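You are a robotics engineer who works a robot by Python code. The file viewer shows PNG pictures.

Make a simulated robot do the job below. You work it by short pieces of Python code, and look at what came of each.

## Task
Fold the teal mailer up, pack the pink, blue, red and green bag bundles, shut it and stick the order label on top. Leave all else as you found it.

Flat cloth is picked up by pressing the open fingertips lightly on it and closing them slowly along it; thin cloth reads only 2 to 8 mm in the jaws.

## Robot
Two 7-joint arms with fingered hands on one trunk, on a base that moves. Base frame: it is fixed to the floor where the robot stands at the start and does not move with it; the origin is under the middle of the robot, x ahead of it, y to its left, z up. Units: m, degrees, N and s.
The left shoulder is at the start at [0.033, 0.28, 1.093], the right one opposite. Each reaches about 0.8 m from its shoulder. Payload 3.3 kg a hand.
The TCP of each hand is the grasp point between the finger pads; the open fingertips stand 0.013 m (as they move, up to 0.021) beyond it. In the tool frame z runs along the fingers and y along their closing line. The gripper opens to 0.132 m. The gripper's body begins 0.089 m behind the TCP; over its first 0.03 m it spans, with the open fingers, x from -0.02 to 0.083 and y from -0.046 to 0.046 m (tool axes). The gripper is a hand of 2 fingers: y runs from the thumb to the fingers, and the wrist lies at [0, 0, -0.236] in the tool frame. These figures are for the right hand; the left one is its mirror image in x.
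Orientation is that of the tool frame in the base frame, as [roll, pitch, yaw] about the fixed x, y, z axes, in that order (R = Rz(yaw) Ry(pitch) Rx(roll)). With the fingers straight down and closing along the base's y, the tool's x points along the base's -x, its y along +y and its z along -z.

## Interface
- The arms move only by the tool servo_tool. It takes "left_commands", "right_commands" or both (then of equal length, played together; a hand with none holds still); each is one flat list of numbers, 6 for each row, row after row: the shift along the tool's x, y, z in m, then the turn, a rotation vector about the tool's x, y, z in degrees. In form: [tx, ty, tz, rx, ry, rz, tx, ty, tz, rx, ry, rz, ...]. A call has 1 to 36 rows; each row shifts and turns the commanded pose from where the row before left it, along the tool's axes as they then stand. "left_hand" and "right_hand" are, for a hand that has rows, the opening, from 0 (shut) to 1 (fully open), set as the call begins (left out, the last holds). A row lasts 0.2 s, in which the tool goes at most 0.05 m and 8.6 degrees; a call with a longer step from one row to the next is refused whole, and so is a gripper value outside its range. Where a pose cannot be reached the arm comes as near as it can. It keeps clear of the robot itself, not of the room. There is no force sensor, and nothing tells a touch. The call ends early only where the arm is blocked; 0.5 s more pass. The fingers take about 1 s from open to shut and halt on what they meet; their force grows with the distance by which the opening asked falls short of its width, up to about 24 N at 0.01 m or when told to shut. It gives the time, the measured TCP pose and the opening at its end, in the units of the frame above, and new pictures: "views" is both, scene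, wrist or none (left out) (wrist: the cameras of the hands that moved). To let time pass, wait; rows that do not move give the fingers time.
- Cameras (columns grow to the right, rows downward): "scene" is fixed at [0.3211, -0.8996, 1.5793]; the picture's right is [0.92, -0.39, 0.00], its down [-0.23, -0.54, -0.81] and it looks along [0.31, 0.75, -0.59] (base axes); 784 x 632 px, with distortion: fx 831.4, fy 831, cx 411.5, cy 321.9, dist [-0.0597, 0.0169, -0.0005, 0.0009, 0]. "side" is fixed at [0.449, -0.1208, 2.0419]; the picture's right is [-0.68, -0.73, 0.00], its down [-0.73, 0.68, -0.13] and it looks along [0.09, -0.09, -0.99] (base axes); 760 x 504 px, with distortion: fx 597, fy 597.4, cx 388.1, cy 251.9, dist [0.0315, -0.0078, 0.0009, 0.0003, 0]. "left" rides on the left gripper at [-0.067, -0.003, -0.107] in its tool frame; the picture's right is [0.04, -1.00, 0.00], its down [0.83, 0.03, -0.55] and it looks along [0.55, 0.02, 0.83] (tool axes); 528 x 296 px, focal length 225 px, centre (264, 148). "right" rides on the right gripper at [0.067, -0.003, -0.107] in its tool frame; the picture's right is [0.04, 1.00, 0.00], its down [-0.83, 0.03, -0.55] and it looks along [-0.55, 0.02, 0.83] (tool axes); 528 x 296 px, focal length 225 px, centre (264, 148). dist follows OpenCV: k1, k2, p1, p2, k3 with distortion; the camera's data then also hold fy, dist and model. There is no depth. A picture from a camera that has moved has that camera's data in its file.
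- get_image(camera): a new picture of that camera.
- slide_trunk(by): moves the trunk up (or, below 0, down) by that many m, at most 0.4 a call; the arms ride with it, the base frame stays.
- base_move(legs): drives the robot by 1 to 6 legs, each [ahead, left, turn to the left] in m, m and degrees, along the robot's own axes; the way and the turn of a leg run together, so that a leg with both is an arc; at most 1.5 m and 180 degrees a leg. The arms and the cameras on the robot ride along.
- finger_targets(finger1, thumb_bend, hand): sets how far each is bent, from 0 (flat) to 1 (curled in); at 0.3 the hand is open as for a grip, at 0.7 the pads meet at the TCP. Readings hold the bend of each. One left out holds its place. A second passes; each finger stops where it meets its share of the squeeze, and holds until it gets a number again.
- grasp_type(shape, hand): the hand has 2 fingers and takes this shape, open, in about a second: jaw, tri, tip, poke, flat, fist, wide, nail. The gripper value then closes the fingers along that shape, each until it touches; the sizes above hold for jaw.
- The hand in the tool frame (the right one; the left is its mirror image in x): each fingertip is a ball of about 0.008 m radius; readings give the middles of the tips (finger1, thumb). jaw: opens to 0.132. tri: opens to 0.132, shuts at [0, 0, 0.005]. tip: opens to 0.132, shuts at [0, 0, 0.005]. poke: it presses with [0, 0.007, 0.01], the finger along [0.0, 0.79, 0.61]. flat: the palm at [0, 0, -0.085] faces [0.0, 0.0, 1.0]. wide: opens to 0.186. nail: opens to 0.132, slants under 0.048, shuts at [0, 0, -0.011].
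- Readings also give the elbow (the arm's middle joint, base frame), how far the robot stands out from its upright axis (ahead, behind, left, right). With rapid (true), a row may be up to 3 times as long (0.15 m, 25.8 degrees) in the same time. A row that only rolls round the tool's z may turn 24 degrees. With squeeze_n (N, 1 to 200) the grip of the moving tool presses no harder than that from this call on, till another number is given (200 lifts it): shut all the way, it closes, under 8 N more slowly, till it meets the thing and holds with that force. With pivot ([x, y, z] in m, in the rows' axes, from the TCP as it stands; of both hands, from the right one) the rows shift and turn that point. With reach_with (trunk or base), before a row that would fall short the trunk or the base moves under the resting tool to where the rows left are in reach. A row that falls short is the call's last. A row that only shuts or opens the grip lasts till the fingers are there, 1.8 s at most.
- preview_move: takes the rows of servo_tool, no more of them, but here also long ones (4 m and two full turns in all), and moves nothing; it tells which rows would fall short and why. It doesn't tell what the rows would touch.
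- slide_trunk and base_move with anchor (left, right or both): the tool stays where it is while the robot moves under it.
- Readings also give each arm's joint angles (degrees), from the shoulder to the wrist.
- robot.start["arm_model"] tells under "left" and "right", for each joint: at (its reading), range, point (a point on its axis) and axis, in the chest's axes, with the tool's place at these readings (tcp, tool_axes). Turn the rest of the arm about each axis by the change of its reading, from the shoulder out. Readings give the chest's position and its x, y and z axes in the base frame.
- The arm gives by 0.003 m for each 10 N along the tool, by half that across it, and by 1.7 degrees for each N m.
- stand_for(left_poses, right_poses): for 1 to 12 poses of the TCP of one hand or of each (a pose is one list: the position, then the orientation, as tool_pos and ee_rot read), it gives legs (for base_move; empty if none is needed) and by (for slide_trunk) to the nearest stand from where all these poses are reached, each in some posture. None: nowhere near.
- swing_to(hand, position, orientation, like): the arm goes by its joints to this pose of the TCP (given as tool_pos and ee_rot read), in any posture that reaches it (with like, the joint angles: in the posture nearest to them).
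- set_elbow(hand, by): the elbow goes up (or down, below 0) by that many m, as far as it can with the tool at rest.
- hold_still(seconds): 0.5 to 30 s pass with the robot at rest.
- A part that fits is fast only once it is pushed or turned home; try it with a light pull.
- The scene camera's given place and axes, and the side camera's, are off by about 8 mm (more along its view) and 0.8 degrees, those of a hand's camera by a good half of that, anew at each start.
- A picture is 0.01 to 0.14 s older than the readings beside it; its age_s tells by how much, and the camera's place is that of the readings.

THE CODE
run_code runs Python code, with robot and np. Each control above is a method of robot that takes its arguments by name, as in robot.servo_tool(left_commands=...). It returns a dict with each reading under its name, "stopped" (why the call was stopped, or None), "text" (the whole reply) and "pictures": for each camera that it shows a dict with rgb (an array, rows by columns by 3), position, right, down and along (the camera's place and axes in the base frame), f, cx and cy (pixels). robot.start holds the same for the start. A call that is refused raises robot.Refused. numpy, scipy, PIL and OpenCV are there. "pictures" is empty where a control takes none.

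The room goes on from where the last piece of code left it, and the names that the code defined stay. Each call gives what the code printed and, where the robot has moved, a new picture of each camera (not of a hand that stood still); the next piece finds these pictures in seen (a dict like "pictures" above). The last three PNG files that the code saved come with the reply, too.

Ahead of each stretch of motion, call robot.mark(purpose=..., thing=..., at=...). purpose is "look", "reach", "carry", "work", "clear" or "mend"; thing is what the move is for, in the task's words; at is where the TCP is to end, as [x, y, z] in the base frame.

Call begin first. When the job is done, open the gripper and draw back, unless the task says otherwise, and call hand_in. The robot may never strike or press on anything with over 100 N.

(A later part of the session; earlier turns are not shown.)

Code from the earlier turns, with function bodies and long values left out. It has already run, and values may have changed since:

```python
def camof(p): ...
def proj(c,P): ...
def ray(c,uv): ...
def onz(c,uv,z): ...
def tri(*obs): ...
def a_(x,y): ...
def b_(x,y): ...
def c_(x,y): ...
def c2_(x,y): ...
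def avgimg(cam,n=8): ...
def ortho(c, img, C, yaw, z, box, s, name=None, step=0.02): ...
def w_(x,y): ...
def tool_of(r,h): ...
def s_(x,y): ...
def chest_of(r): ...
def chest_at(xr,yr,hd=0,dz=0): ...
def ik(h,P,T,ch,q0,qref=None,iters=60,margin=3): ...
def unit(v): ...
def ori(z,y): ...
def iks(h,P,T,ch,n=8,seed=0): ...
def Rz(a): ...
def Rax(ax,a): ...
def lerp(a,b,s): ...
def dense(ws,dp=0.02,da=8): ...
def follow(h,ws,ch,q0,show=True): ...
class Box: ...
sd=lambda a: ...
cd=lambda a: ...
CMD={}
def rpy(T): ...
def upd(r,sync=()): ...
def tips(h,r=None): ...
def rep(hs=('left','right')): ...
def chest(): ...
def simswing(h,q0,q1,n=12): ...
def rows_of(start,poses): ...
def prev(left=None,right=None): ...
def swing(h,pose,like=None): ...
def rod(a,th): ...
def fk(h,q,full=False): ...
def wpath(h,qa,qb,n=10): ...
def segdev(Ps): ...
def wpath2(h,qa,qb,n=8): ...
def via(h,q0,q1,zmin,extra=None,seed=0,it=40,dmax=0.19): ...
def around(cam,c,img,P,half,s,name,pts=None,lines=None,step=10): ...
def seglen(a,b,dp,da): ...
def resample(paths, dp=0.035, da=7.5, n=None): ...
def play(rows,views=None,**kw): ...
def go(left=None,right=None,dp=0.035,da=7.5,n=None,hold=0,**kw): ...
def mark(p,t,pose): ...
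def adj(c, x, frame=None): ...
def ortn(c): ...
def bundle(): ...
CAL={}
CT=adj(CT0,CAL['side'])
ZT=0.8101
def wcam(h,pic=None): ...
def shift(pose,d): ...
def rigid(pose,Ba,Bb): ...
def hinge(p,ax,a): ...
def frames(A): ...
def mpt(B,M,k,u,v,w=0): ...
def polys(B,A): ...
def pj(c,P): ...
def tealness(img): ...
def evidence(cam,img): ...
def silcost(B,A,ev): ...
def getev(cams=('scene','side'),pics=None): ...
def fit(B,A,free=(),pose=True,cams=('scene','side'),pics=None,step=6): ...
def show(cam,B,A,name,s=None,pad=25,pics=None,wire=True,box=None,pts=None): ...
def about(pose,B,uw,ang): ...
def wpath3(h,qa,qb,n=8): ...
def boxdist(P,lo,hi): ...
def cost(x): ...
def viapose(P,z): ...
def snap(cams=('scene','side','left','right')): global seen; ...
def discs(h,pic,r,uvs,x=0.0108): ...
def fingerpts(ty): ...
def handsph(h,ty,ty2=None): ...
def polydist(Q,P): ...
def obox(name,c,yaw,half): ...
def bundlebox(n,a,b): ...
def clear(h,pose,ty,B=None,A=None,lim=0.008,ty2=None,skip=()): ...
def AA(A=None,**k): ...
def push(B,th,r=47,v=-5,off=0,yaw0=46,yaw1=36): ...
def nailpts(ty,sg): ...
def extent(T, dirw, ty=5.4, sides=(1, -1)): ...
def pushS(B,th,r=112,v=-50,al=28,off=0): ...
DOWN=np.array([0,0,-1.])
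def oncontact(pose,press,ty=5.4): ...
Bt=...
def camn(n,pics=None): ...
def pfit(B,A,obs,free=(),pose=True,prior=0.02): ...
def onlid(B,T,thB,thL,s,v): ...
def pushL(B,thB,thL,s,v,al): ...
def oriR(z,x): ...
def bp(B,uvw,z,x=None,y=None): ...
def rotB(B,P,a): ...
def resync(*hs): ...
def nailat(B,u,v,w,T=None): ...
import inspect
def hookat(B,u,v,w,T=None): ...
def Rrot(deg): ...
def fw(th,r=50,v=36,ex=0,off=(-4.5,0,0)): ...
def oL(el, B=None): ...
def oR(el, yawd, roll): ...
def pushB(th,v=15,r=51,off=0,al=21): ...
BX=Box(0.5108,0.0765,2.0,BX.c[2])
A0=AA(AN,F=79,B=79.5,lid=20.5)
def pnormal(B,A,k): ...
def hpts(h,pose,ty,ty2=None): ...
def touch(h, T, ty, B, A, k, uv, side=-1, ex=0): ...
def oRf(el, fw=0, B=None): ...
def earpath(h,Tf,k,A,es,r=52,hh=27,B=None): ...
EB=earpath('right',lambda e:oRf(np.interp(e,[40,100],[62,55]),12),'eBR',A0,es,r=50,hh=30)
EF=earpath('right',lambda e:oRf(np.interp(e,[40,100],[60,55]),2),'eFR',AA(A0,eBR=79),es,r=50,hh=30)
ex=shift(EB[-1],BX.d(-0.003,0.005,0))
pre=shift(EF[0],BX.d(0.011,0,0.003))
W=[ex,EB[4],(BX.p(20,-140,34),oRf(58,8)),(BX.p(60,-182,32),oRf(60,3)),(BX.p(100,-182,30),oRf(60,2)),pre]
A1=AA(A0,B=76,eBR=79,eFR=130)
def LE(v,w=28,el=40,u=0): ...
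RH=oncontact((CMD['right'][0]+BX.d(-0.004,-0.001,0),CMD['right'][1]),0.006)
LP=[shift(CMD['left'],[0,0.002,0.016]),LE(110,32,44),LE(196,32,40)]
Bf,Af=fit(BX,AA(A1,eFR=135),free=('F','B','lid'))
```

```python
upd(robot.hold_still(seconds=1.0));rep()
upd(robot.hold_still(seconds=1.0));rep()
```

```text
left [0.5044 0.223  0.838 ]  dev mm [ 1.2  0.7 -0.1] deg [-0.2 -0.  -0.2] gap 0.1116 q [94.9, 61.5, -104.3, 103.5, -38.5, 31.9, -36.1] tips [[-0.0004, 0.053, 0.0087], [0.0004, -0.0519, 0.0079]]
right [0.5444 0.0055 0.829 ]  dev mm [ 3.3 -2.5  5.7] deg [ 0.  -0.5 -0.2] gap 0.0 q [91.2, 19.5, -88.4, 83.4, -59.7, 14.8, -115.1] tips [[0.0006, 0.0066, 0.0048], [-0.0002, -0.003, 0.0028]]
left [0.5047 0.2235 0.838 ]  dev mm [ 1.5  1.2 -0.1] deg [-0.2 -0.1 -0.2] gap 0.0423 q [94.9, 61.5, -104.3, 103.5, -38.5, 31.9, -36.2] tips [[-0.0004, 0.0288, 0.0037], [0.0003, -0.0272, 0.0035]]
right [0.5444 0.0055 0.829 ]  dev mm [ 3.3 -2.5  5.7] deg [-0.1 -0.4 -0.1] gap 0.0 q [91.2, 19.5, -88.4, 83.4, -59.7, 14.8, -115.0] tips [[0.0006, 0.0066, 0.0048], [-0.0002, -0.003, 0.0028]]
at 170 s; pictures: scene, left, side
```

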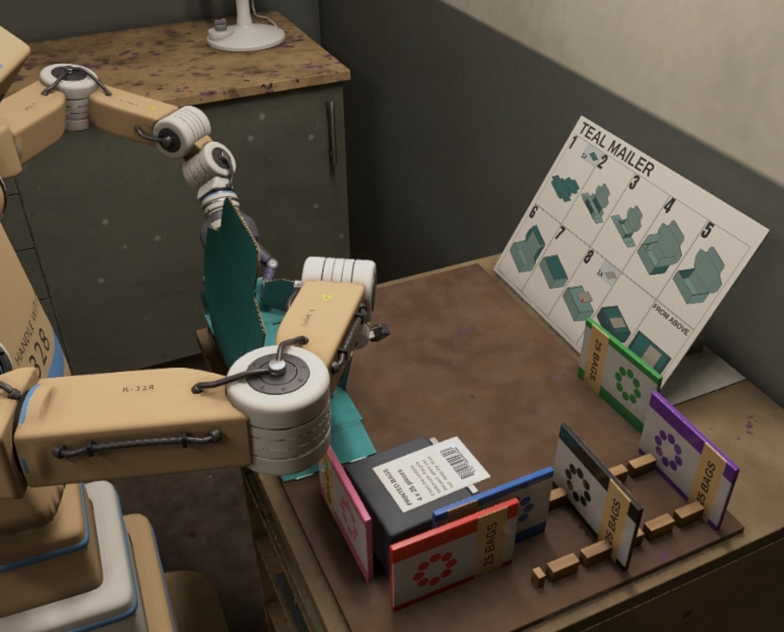

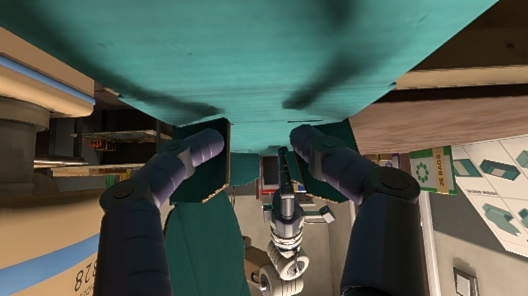

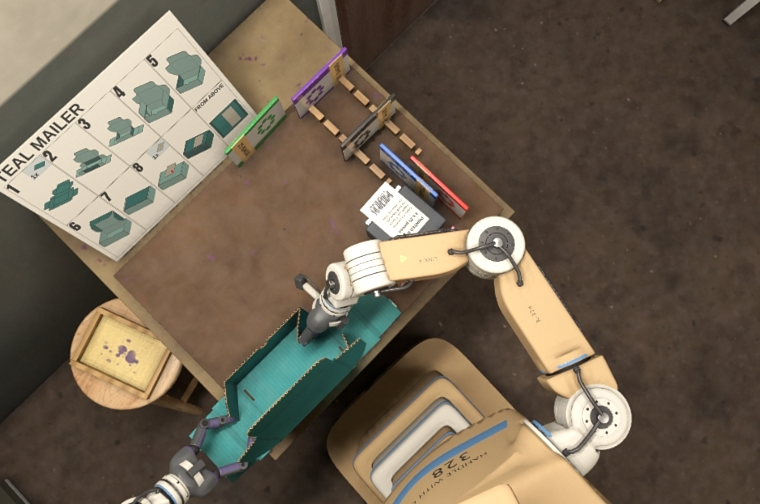

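```python
go(left=[LE(128,28),LE(82,29)],left_hand=0.34,dp=0.011)
rep();snap();print([BX.loc(t).round(1) for t in tips('left')])
Bf,Af=fit(BX,AA(A1,eFR=135,eFL=130,eBL=130),free=('F','B','lid'))
show('left',BX,AA(Af,eFR=135),'/tmp/a.png');show('side',BX,Af,'/tmp/b.png')
```

```text
left [0.5075 0.1597 0.8368]  dev mm [ 2.1  1.3 -2.3] deg [ 0.  -0.1 -0.1] gap 0.0461 q [93.7, 53.6, -103.6, 106.9, -34.0, 23.5, -27.7] tips [[0.0005, 0.0252, 0.0034], [-0.0005, -0.0306, 0.0045]]
right [0.5444 0.0054 0.829 ]  dev mm [ 3.3 -2.6  5.7] deg [ 0.1 -0.4 -0.2] gap 0.0 q [91.2, 19.5, -88.4, 83.5, -59.7, 14.7, -115.0] tips [[0.0006, 0.0066, 0.0048], [-0.0002, -0.003, 0.0028]]
[array([-25.6,  80.4,  24.9]), array([30.2, 80.1, 23.5])]
box [0.5097 0.075 ] 2.0 {'F': 74.9, 'B': 76.0, 'lid': 16.0}
at 172 s; pictures: scene, left, side, a.png, b.png
```

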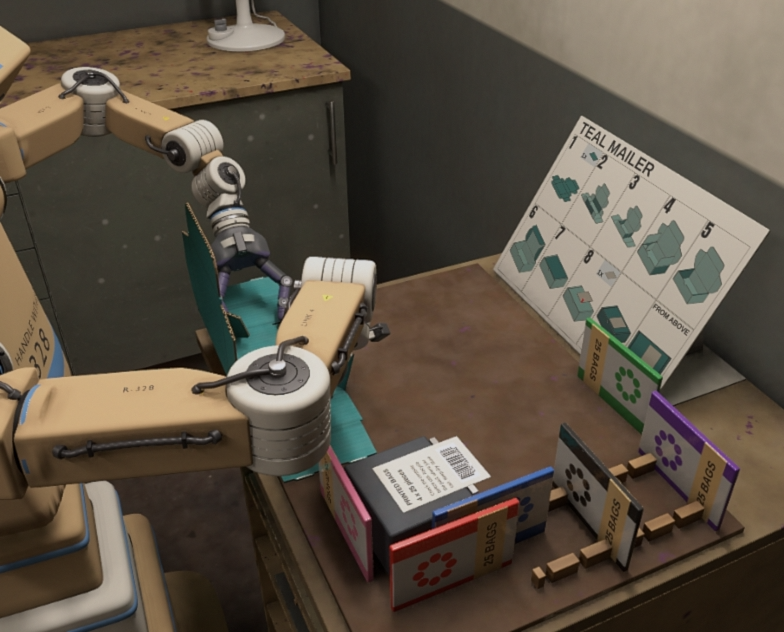

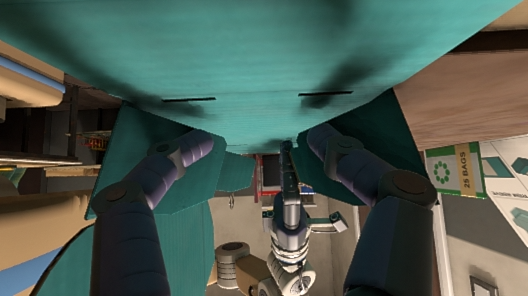

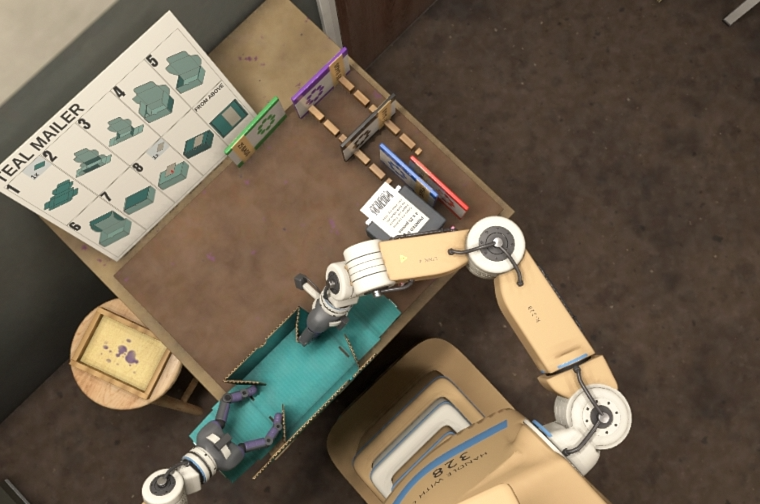

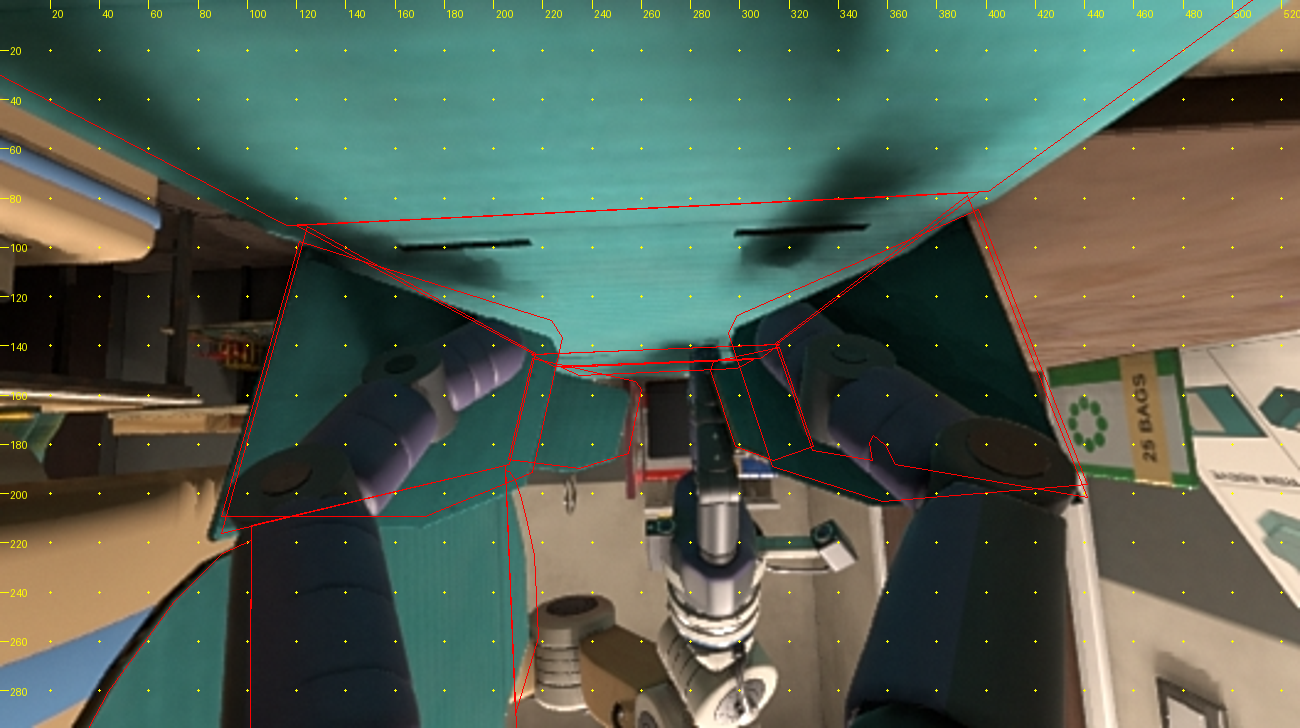

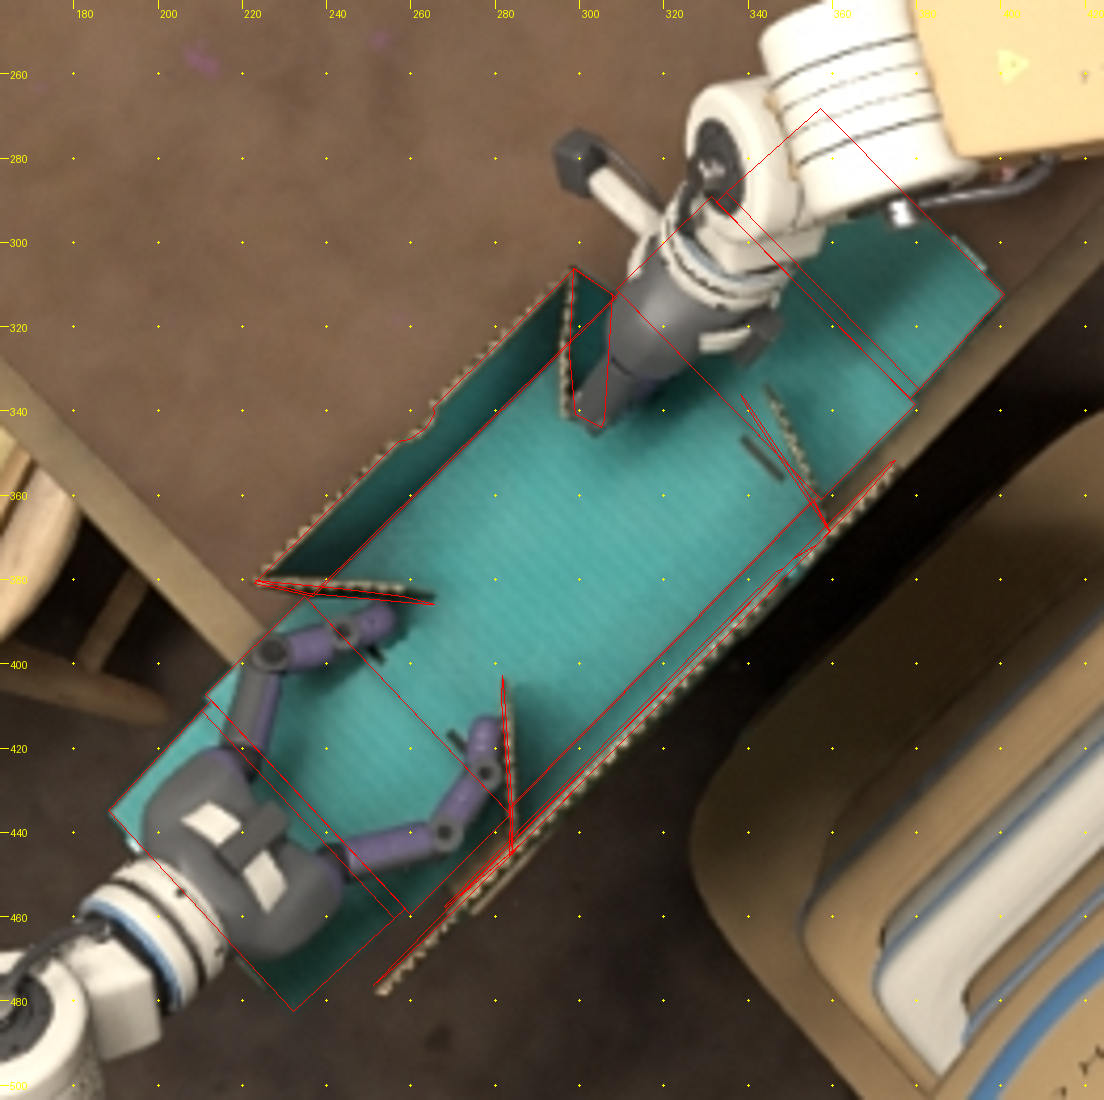

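```python
BX=Box(0.5102,0.0758,2.0,BX.c[2]);A1=AA(A0,F=76,B=75,lid=19,eBR=73,eFR=75,eFL=75,eBL=75)
def f1at(u,v,w,gam=35,ty=41,fw=3,side=1,B=None):
    B=B or BX;T=oRf(90-gam,fw,B);return (B.p(u,v,w)-T@np.array([0,side*ty/1000,0.005]),T)
mark('clear','teal mailer left ears',LE(200,24))
go(left=[LE(77,29),LE(130,29),LE(200,24)],dp=[0.004,0.02,0.035])
r0=CMD['right'];z0=r0[0][2]+0.002
def sl(u,v): p=BX.p(u-3,v+2.5,0);p[2]=z0;return (p,r0[1])
RW=f1at(40,-252,76)
mark('reach','teal mailer right side flap',RW)
go(right=[sl(22,-84),sl(14,-103),sl(16,-122),sl(26,-138),shift(sl(32,-150),[0,0,0.03])],dp=0.014)
path=[CMD['right'],f1at(42,-215,62),RW]
print([clear('right',lerp(a,b,f),41,BX,A1,0.008) for a,b in zip(path[:-1],path[1:]) for f in (0.5,1)])
go(right=path[1:],right_hand=0.49,dp=0.025,squeeze_n=200)
rep();snap();print([BX.loc(t).round(1) for t in tips('left')],[BX.loc(t).round(1) for t in tips('right')])
Bf,Af=fit(BX,A1,free=('F','B','lid'))
show('left',Bf,Af,'/tmp/a.png');show('side',Bf,Af,'/tmp/b.png')
```

```text
[[], [], [], []]
left [0.504  0.2753 0.8317]  dev mm [ 3.3 -0.3 -2.4] deg [-0.2 -0.1 -0.2] gap 0.0626 q [96.2, 65.8, -106.9, 97.8, -42.4, 39.0, -44.9] tips [[-0.0001, 0.0386, 0.0043], [0.0, -0.0394, 0.0042]]
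right [ 0.5572 -0.1458  0.9127]  dev mm [-1.  -1.9 -1. ] deg [ 0.3 -0.1 -0.3] gap 0.0641 q [105.7, 38.3, -92.7, 83.7, -69.9, 34.9, -127.7] tips [[0.0007, 0.0402, 0.0045], [0.0002, -0.0413, 0.0048]]
[array([-37.8, 196.5,  18.7]), array([ 40.2, 196.2,  19. ])] [array([  39.6, -253.3,   75.7]), array([  39.3, -186.6,  122.5])]
box [0.5068 0.0739] 3.25 {'F': 73.8, 'B': 75.0, 'lid': 13.4}
at 178 s; pictures: scene, right, left, side, a.png, b.png
```

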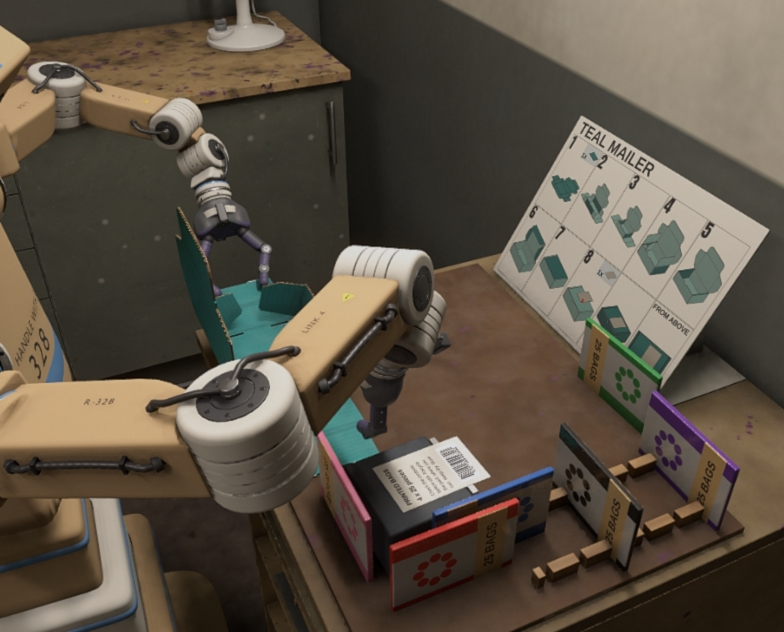

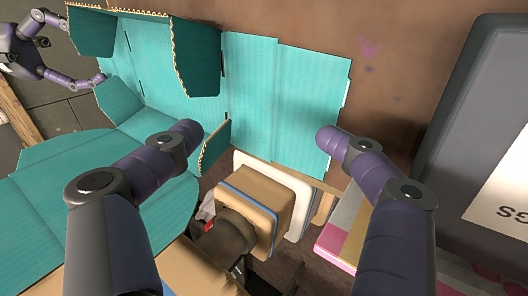

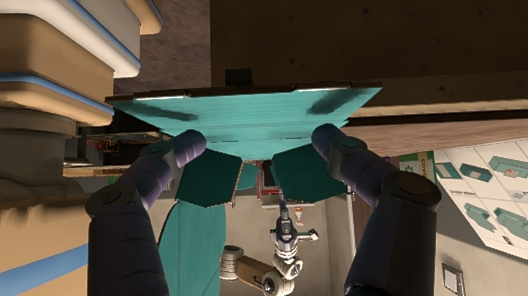

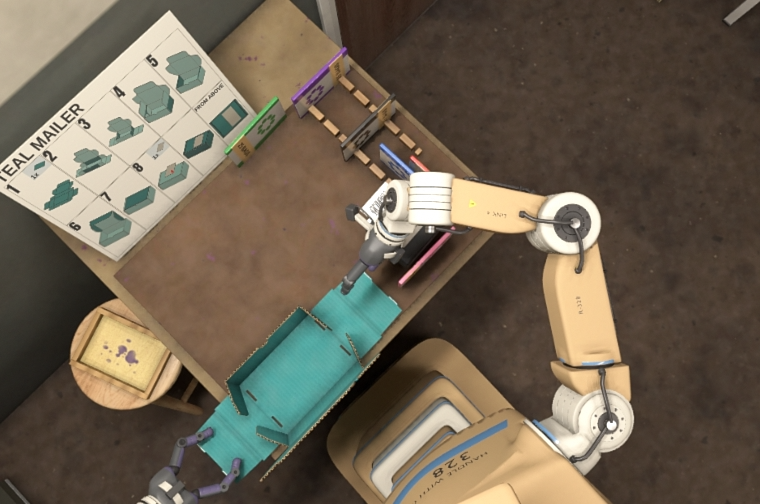

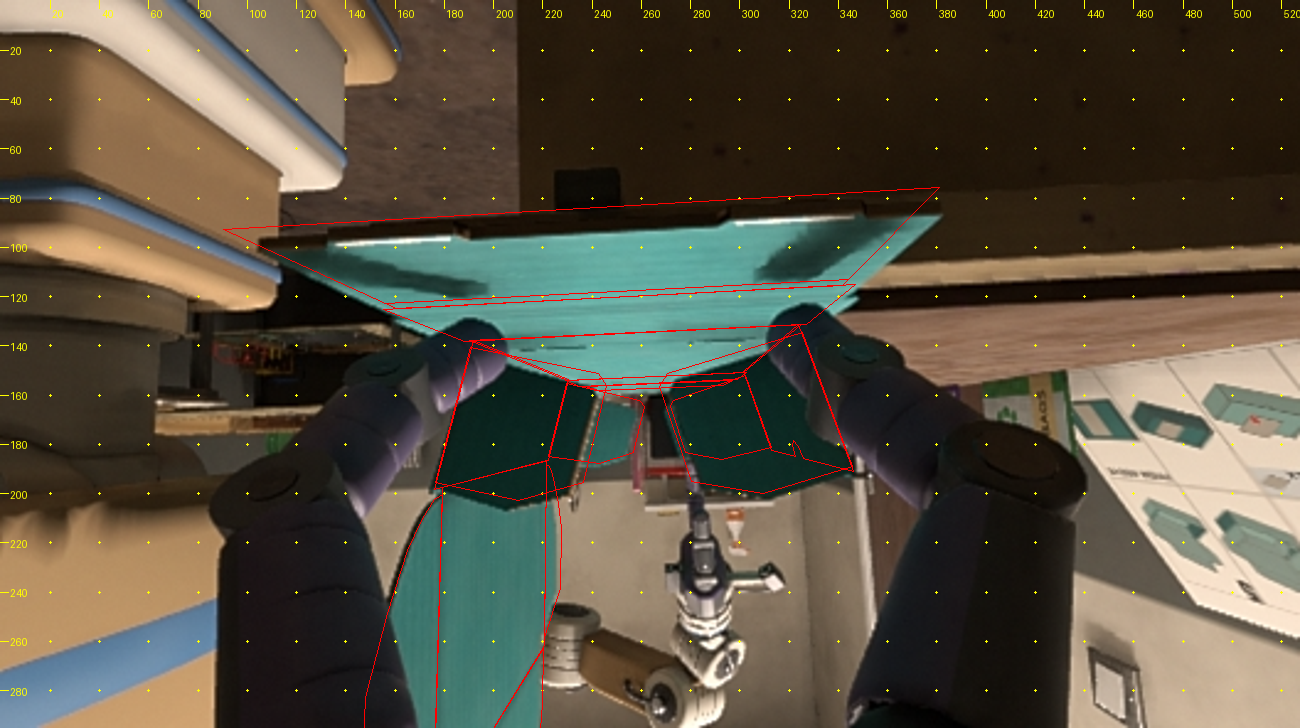

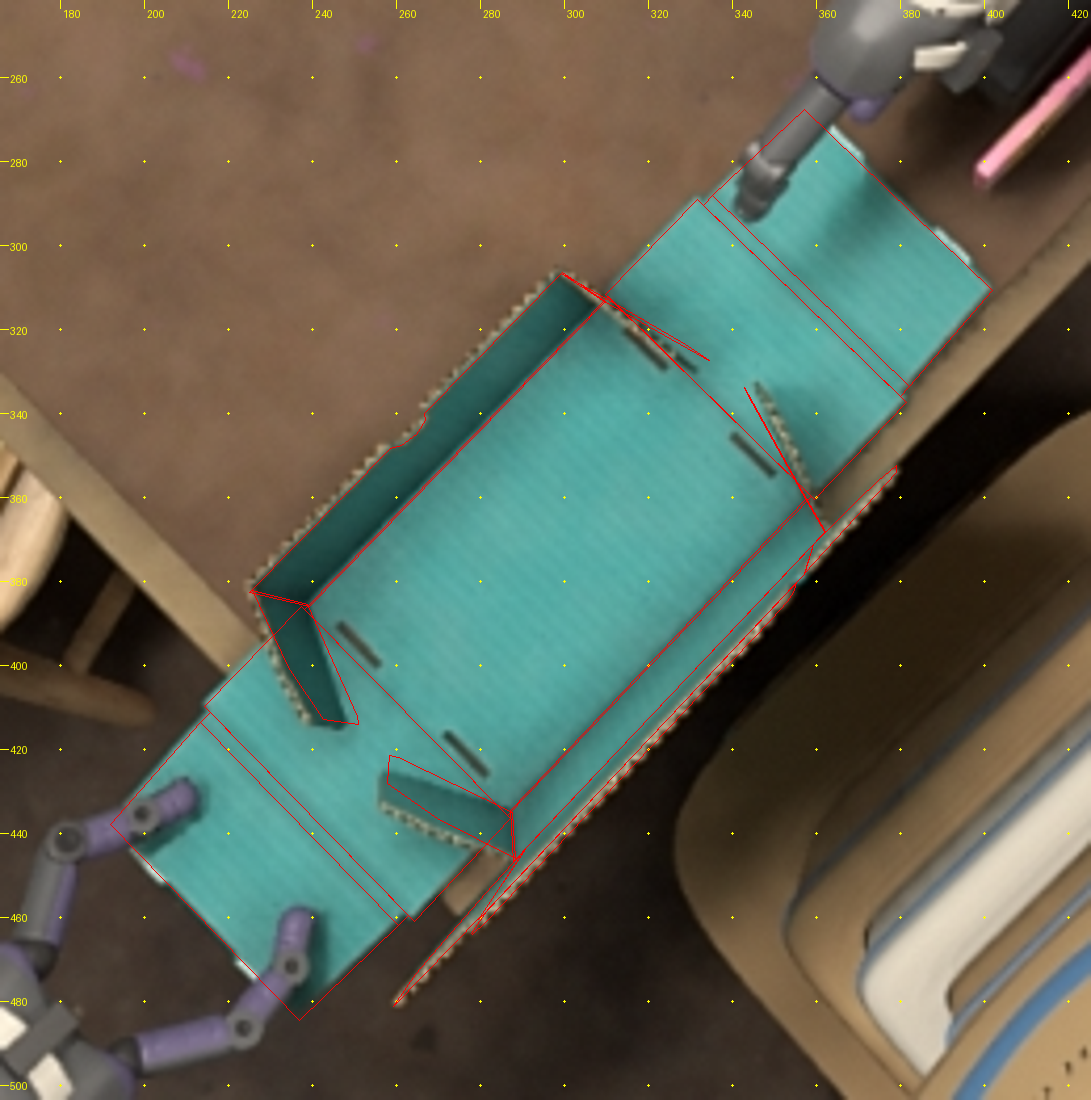

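```python
S=np.array([onz(CT,p,ZT)[:2] for p in [(319.3,324.8),(344.8,350.0),(251.2,394.7),(276.5,421.3)]])
c=S.mean(0);d=(S[2]+S[3]-S[0]-S[1])/2;print(c,np.degrees(np.arctan2(-d[0],d[1])),np.linalg.norm(d),np.linalg.norm(S[0]-S[1]))
BX=Box(c[0],c[1],np.degrees(np.arctan2(-d[0],d[1])),BX.c[2])
Bf,Af=fit(BX,AA(A1,eFR=83,eBR=70,eFL=70,eBL=70),free=('F','B','lid','eBL'),pose=False)
show('right',BX,Af,'/tmp/a.png');show('side',BX,Af,'/tmp/b.png');show('scene',BX,Af,'/tmp/c.png')
```

```text
[0.5085 0.0735] 3.0725482713062275 0.1937390065579168 0.07306600199180854
box [0.5085 0.0735] 3.07 {'F': 75.2, 'B': 66.0, 'lid': 25.0, 'eBL': 73.8}
at 178 s; pictures: a.png, b.png, c.png
```

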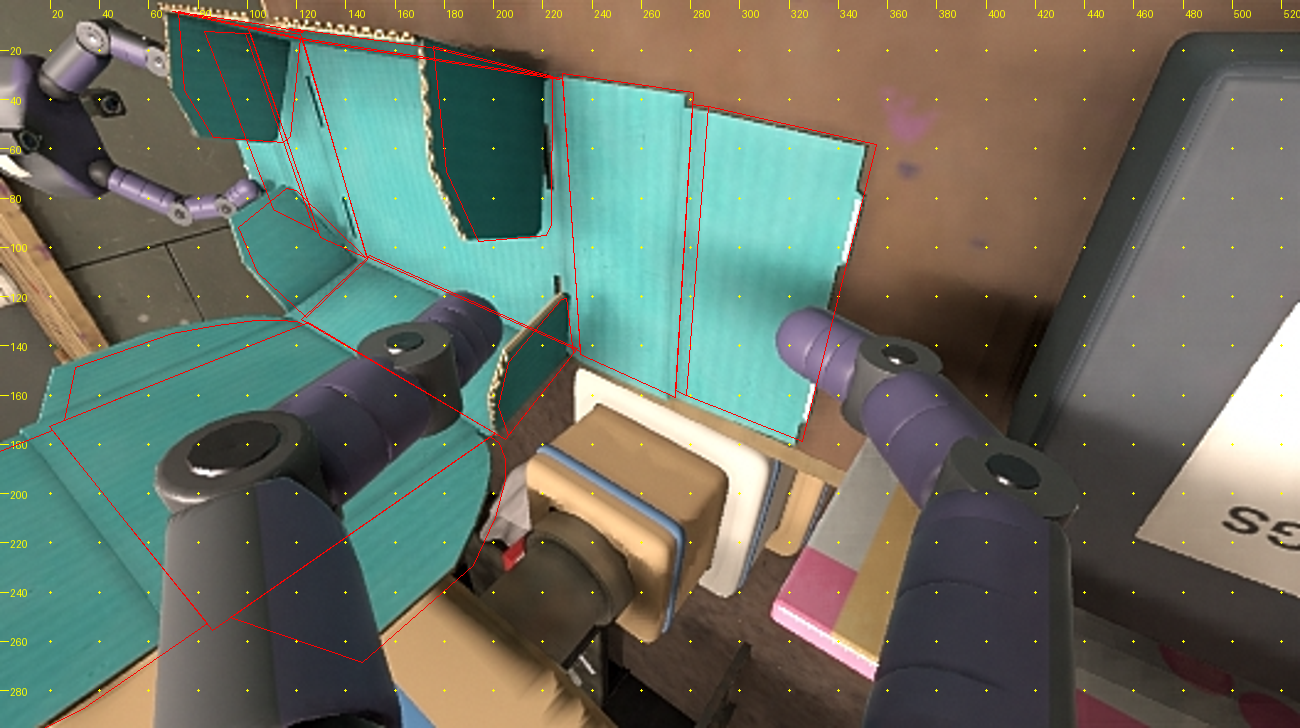

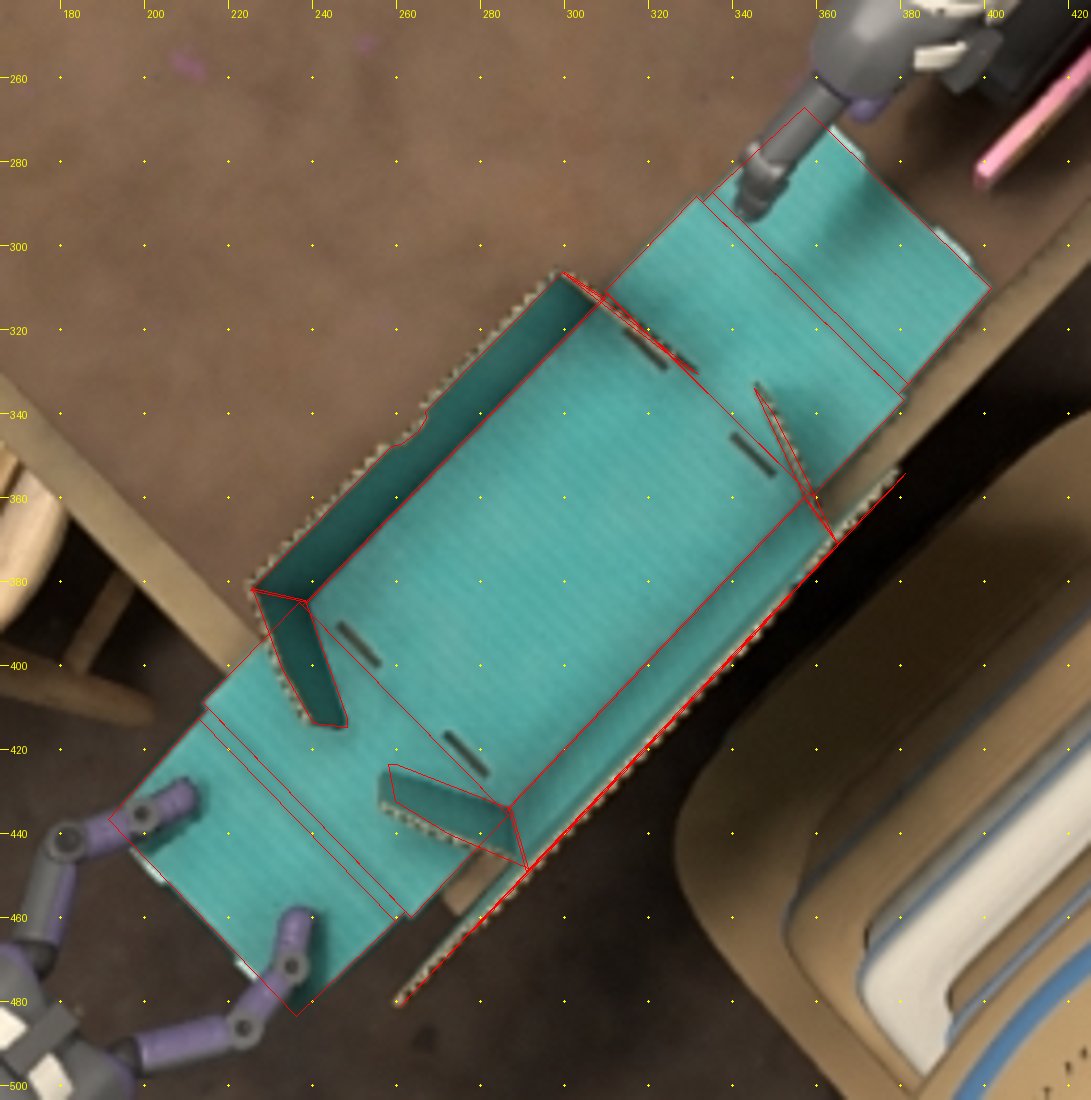

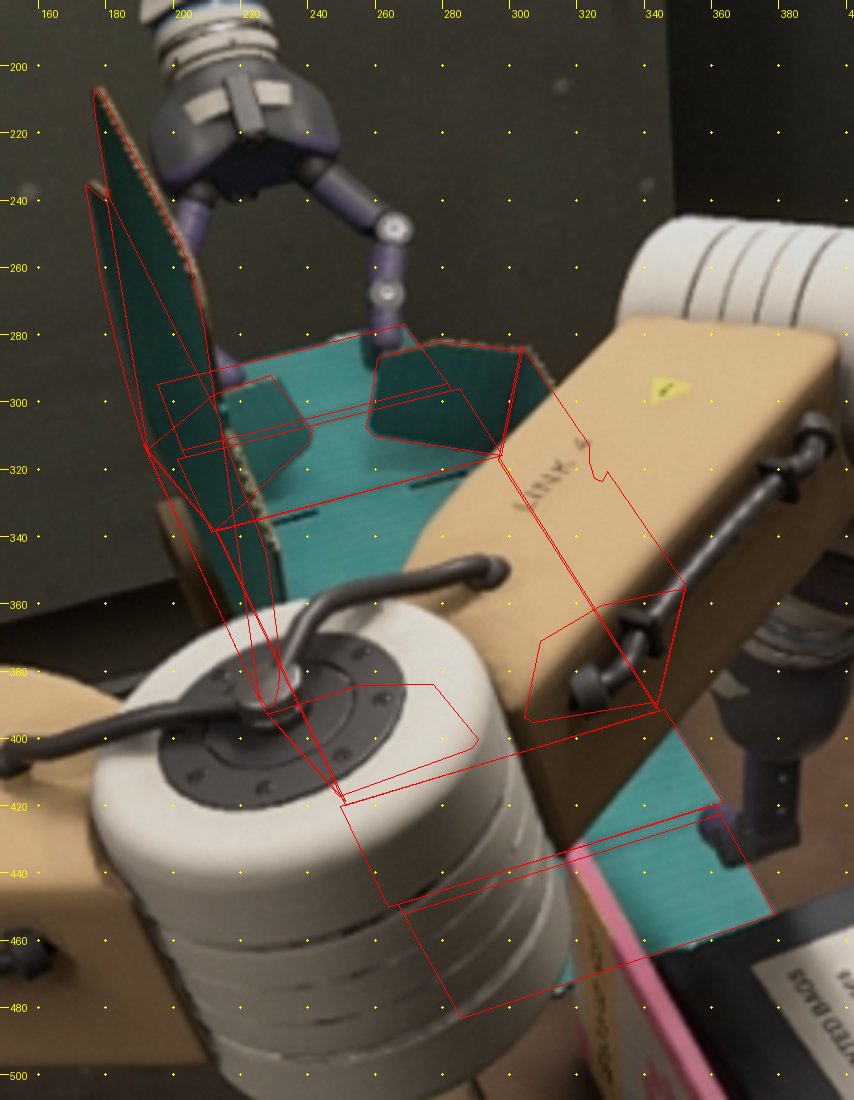

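```python
print(CAL)
A1=AA(A1,F=75,B=71,lid=19,eFR=83,eBR=68,eFL=70,eBL=71)
obs=[((64,-235),(351,58.5)),((-64,-235),(322,178.5)),((71,-167),(278.5,37)),((36.5,97),(127,40)),((-36.5,97),(141.5,88)),((-69,100.5),(144.5,105)),((36.5,-97),(222,63))]
c0=ortn(camof(seen['right']));Pw=np.array([BX.p(u,v,0) for (u,v),_ in obs]+list(tips('right')));U=np.array([o[1] for o in obs]+[(328.5,138),(189.5,132)])
print((pj(c0,Pw)-U).round(1))
sc=np.array(CAL['left'])*0
f=lambda x:np.r_[(pj(adj(c0,x),Pw)-U).ravel()]
import scipy.optimize as so
J=so.least_squares(f,sc);print(J.x,J.fun.round(1))
```

```text
{'scene': array([-0.0012, -0.0063,  0.002 , -0.0011,  0.0008,  0.0047]), 'side': array([-0.0016,  0.0009,  0.002 , -0.0004, -0.0002, -0.    ]), 'left': array([ 0.0025, -0.0001, -0.0034, -0.0009, -0.0009, -0.006 ]), 'right': array([ 0., -0.,  0., -0., -0.,  0.])}
[[ 4.5 -0.4]
 [ 3.4  0.5]
 [ 2.7  0.1]
 [ 4.6  0.2]
 [ 3.8 -1.2]
 [ 4.9 -1.1]
 [ 4.2 -0. ]
 [ 4.5 -0.6]
 [ 3.5  1.2]]
[ 0.      0.001  -0.0001 -0.0049 -0.0152 -0.0019] [ 0.1  0.1 -0.2  0.5 -1.   0.6  0.1  0.2 -0.5 -0.8  0.6 -0.6  0.6  0.3  0.6 -1.2 -0.3  0.7]
at 178 s; pictures: none, as the robot has not moved
```

```python
CAL['right']=J.x.copy()
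LS=shift(CMD['left'],BX.d(0,-0.002,-0.029))
mark('work','teal mailer (tip up right flap)',LS)
go(left=[LS],dp=0.006)
rep();snap()
def tilted(B,deg,vp=125.5):
    Bt=Box(B.c[0],B.c[1],B.yaw,B.c[2]);Rm=Rax(B.d(1,0,0),-deg);pv=B.p(0,vp,-1.8)
    Bt.R=Rm@B.R;Bt.c=pv+Rm@(B.c-pv);return Bt
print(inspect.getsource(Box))
Bt=tilted(BX,14)
show('right',Bt,A1,'/tmp/a.png');show('scene',Bt,A1,'/tmp/c.png')
```

```text
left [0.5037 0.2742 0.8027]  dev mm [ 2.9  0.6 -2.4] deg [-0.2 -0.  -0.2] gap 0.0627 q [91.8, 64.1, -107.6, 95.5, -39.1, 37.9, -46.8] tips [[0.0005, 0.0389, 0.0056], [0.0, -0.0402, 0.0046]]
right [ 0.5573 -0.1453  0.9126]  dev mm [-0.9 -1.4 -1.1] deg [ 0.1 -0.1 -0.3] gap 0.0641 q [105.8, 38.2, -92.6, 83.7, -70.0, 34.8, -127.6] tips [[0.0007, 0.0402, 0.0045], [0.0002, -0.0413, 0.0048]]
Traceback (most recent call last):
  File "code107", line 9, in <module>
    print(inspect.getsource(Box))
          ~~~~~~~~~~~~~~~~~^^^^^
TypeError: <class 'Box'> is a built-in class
at 179 s; pictures: scene, left, side
```

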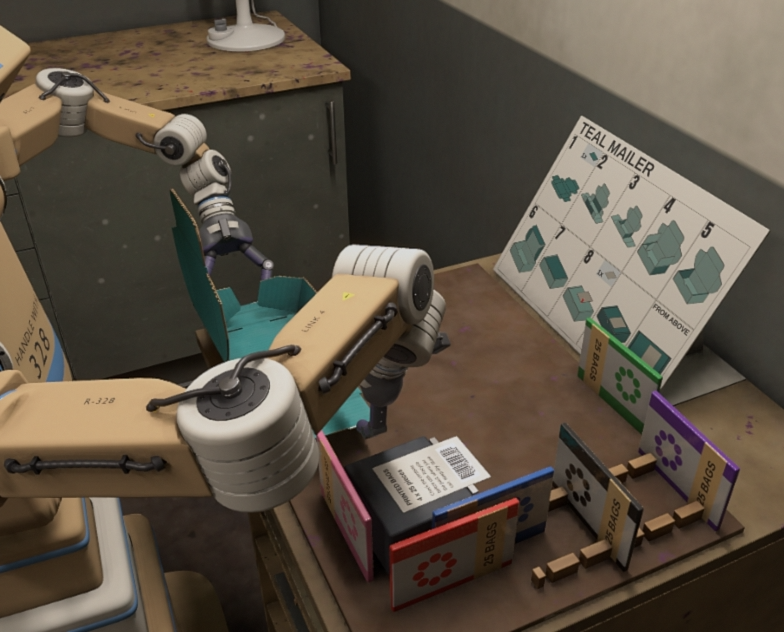

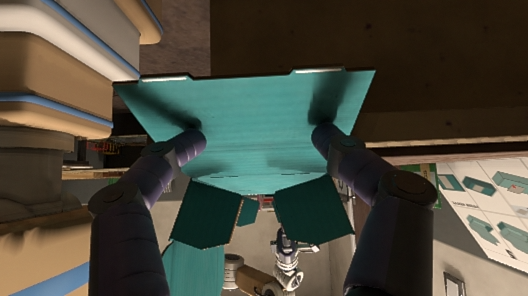

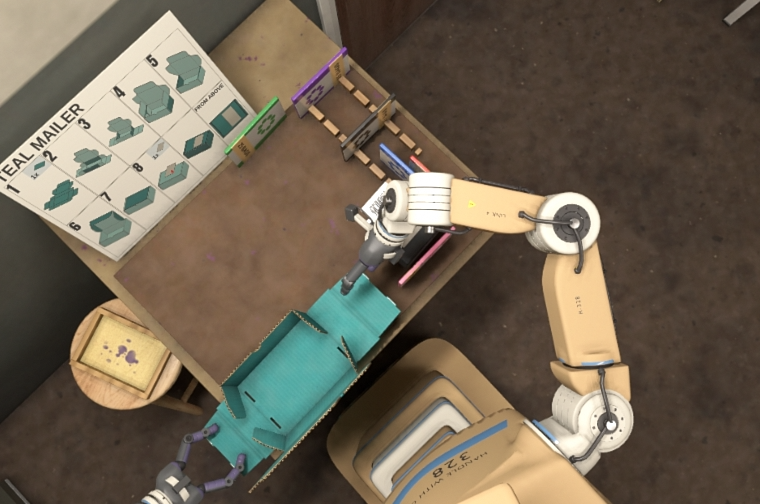

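```python
Bt=tilted(BX,11)
show('right',Bt,A1,'/tmp/a.png',pts=tips('right'));show('scene',Bt,A1,'/tmp/c.png');show('side',Bt,A1,'/tmp/b.png')
print(BX.loc(Bt.p(0,-238,0)))
```

```text
[   0.    -230.978   69.326]
at 179 s; pictures: a.png, c.png, b.png
```

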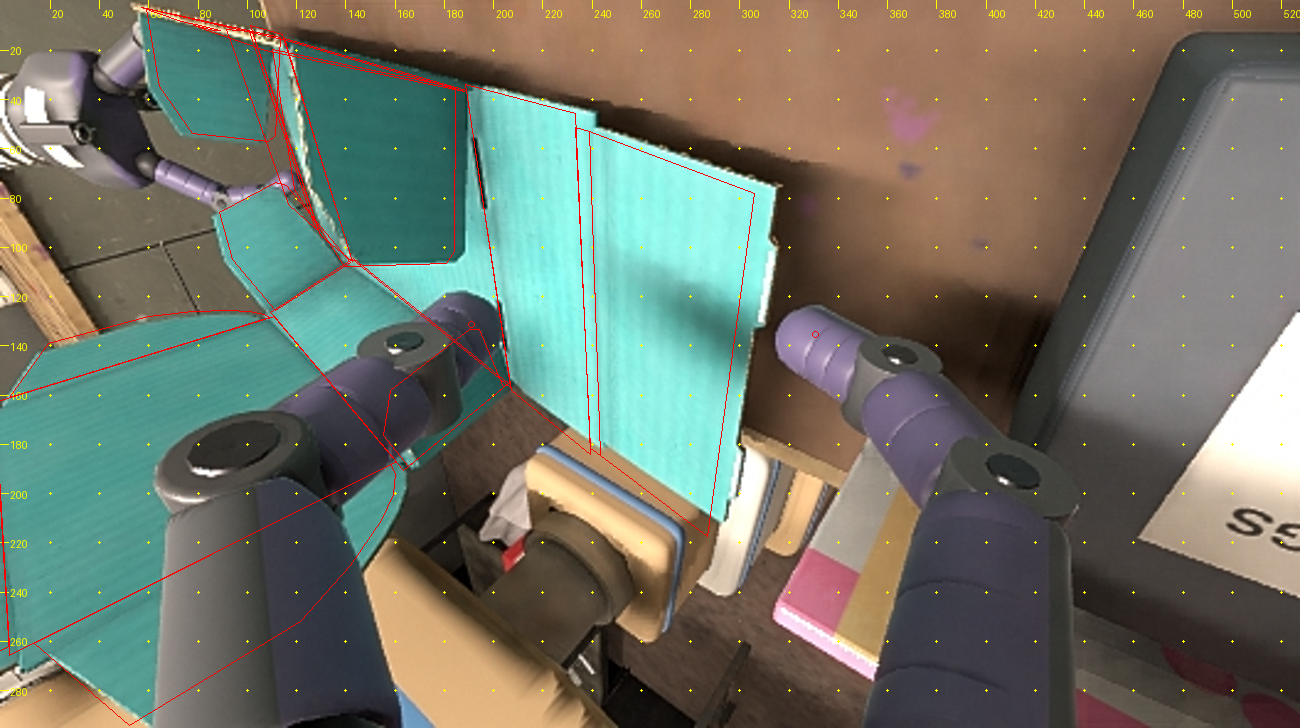

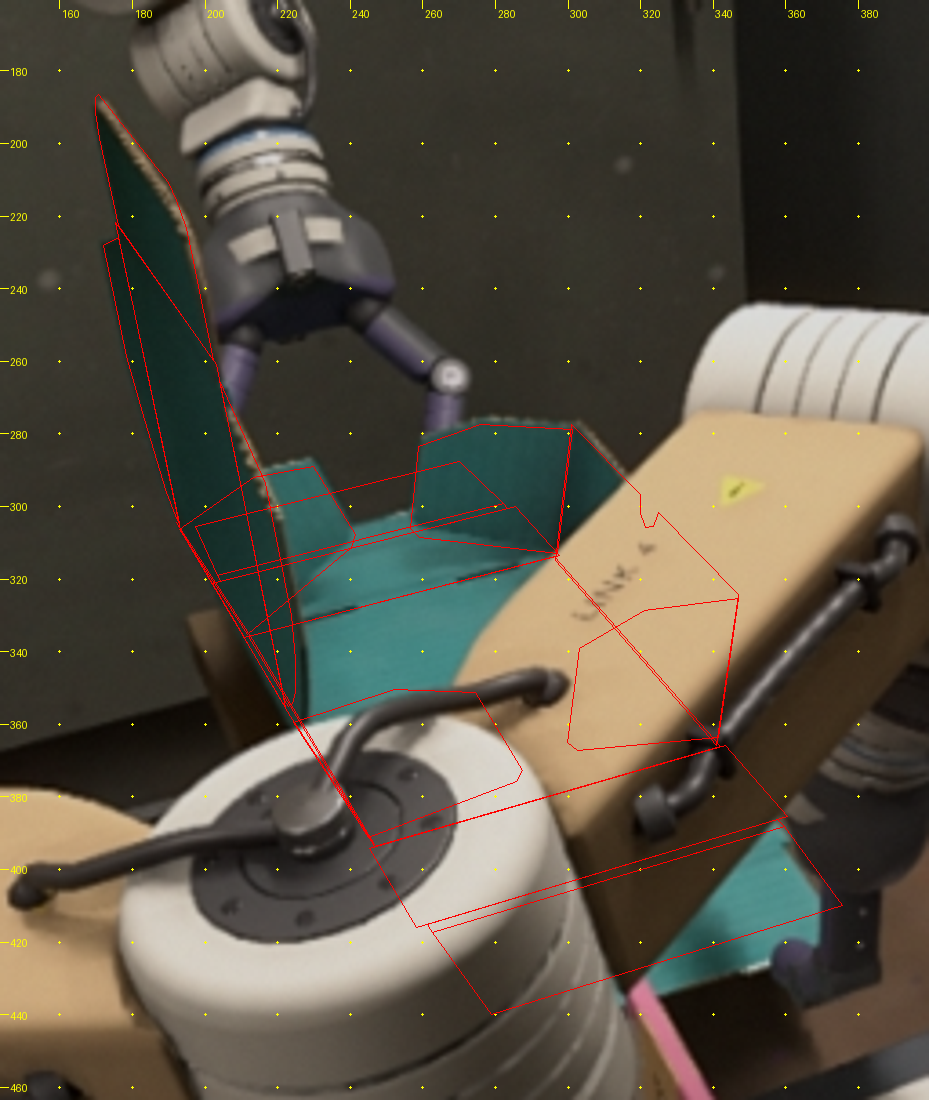

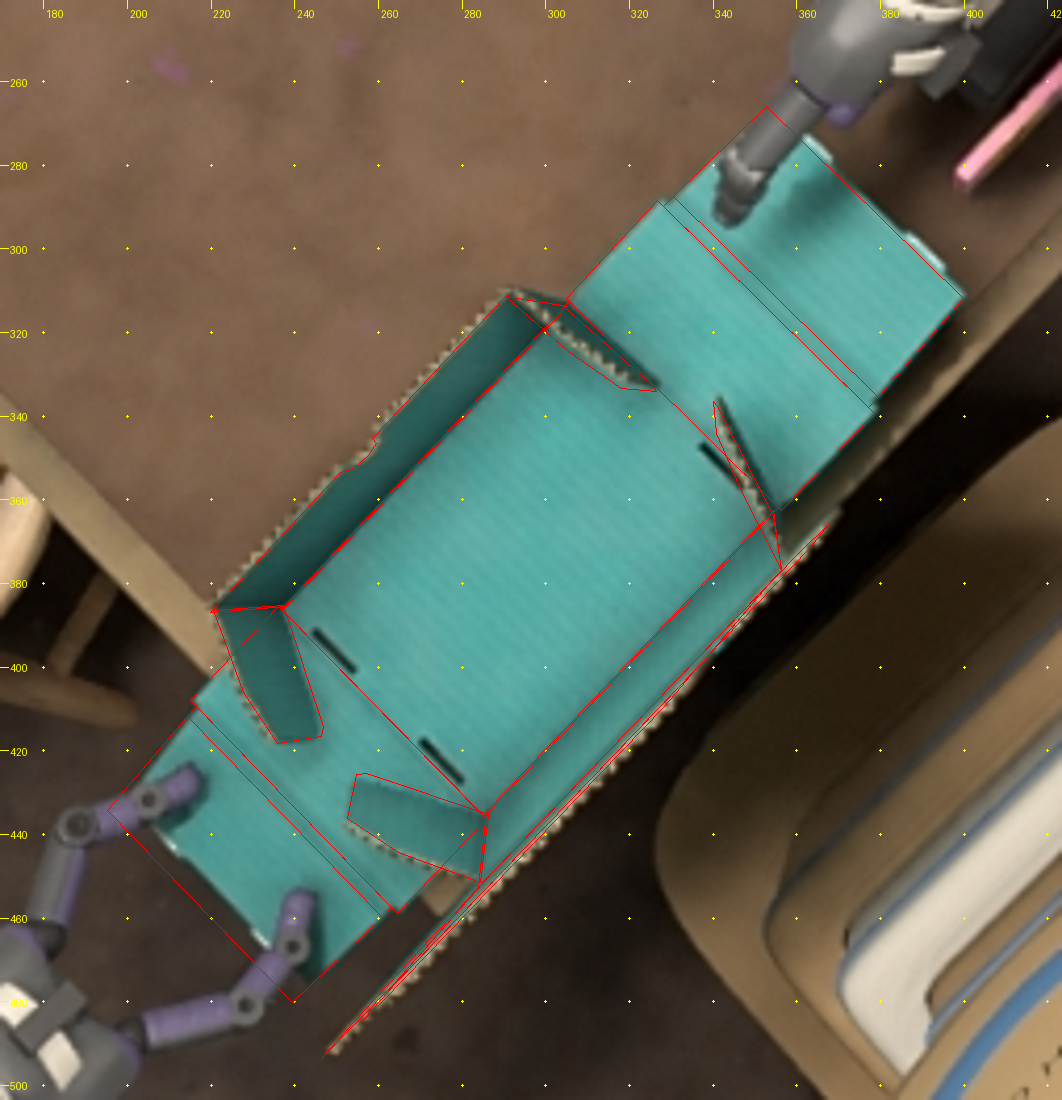

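```python
resync('right','left')
RP=[f1at(38,-247,57,31),f1at(36,-238,45,32),f1at(34,-225,41,35)]
Bt=tilted(BX,10.2)
for p in RP: print(clear('right',p,41,Bt,A1,0.008))
mark('reach','teal mailer right side flap',RP[-1])
go(right=RP,dp=0.01)
HL3=(BX.p(3,25,0),oL(52));HL3[0][2]=ZT+extent(HL3[1],DOWN,40)-0.0065
LP=[LE(197,35),LE(165,92,46),LE(85,112,52,u=5),shift(HL3,BX.d(0,0.008,0.045))]
for a,b in zip([CMD['left']]+LP[:-1],LP): print([clear('left',lerp(a,b,f),40,Bt,A1,0.008,skip=('iL','sL','tL')) for f in (0.33,0.66,1)])
print(clear('left',HL3,40,BX,A1,0.01))
mark('reach','teal mailer base',HL3)
go(left=LP,dp=[0.015,0.035,0.035,0.03])
rep();snap();print([BX.loc(t).round(1) for t in tips('left')],[BX.loc(t).round(1) for t in tips('right')])
show('right',Bt,A1,'/tmp/a.png');show('side',Bt,A1,'/tmp/b.png')
```

```text
[]
[]
['iR/fdist 5']
[[], [], []]
[[], [], []]
[[], [], []]
[[], [], []]
['base/ftip -2', 'table/ftip 8', 'mat/ftip -1']
left [0.5103 0.1064 0.8649]  dev mm [ 0.5 -0.2 -0.7] deg [0.2 0.  0.1] gap 0.0628 q [104.9, 39.3, -102.1, 109.8, -44.8, 15.2, -9.7] tips [[-0.0002, 0.0394, 0.0059], [-0.001, -0.04, 0.0053]]
right [ 0.5537 -0.1205  0.8813]  dev mm [ 0.5 -1.9  2.6] deg [-0.3  0.   0.2] gap 0.0644 q [102.1, 35.2, -92.4, 84.7, -66.9, 31.3, -126.1] tips [[0.0005, 0.0412, 0.0056], [0.0002, -0.0413, 0.0048]]
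[array([-35.9,  29.2,  50. ]), array([43.5, 30.4, 50. ])] [array([  35. , -226.8,   43.1]), array([  34.5, -159.5,   90.7])]
at 183 s; pictures: scene, right, left, side, a.png, b.png
```

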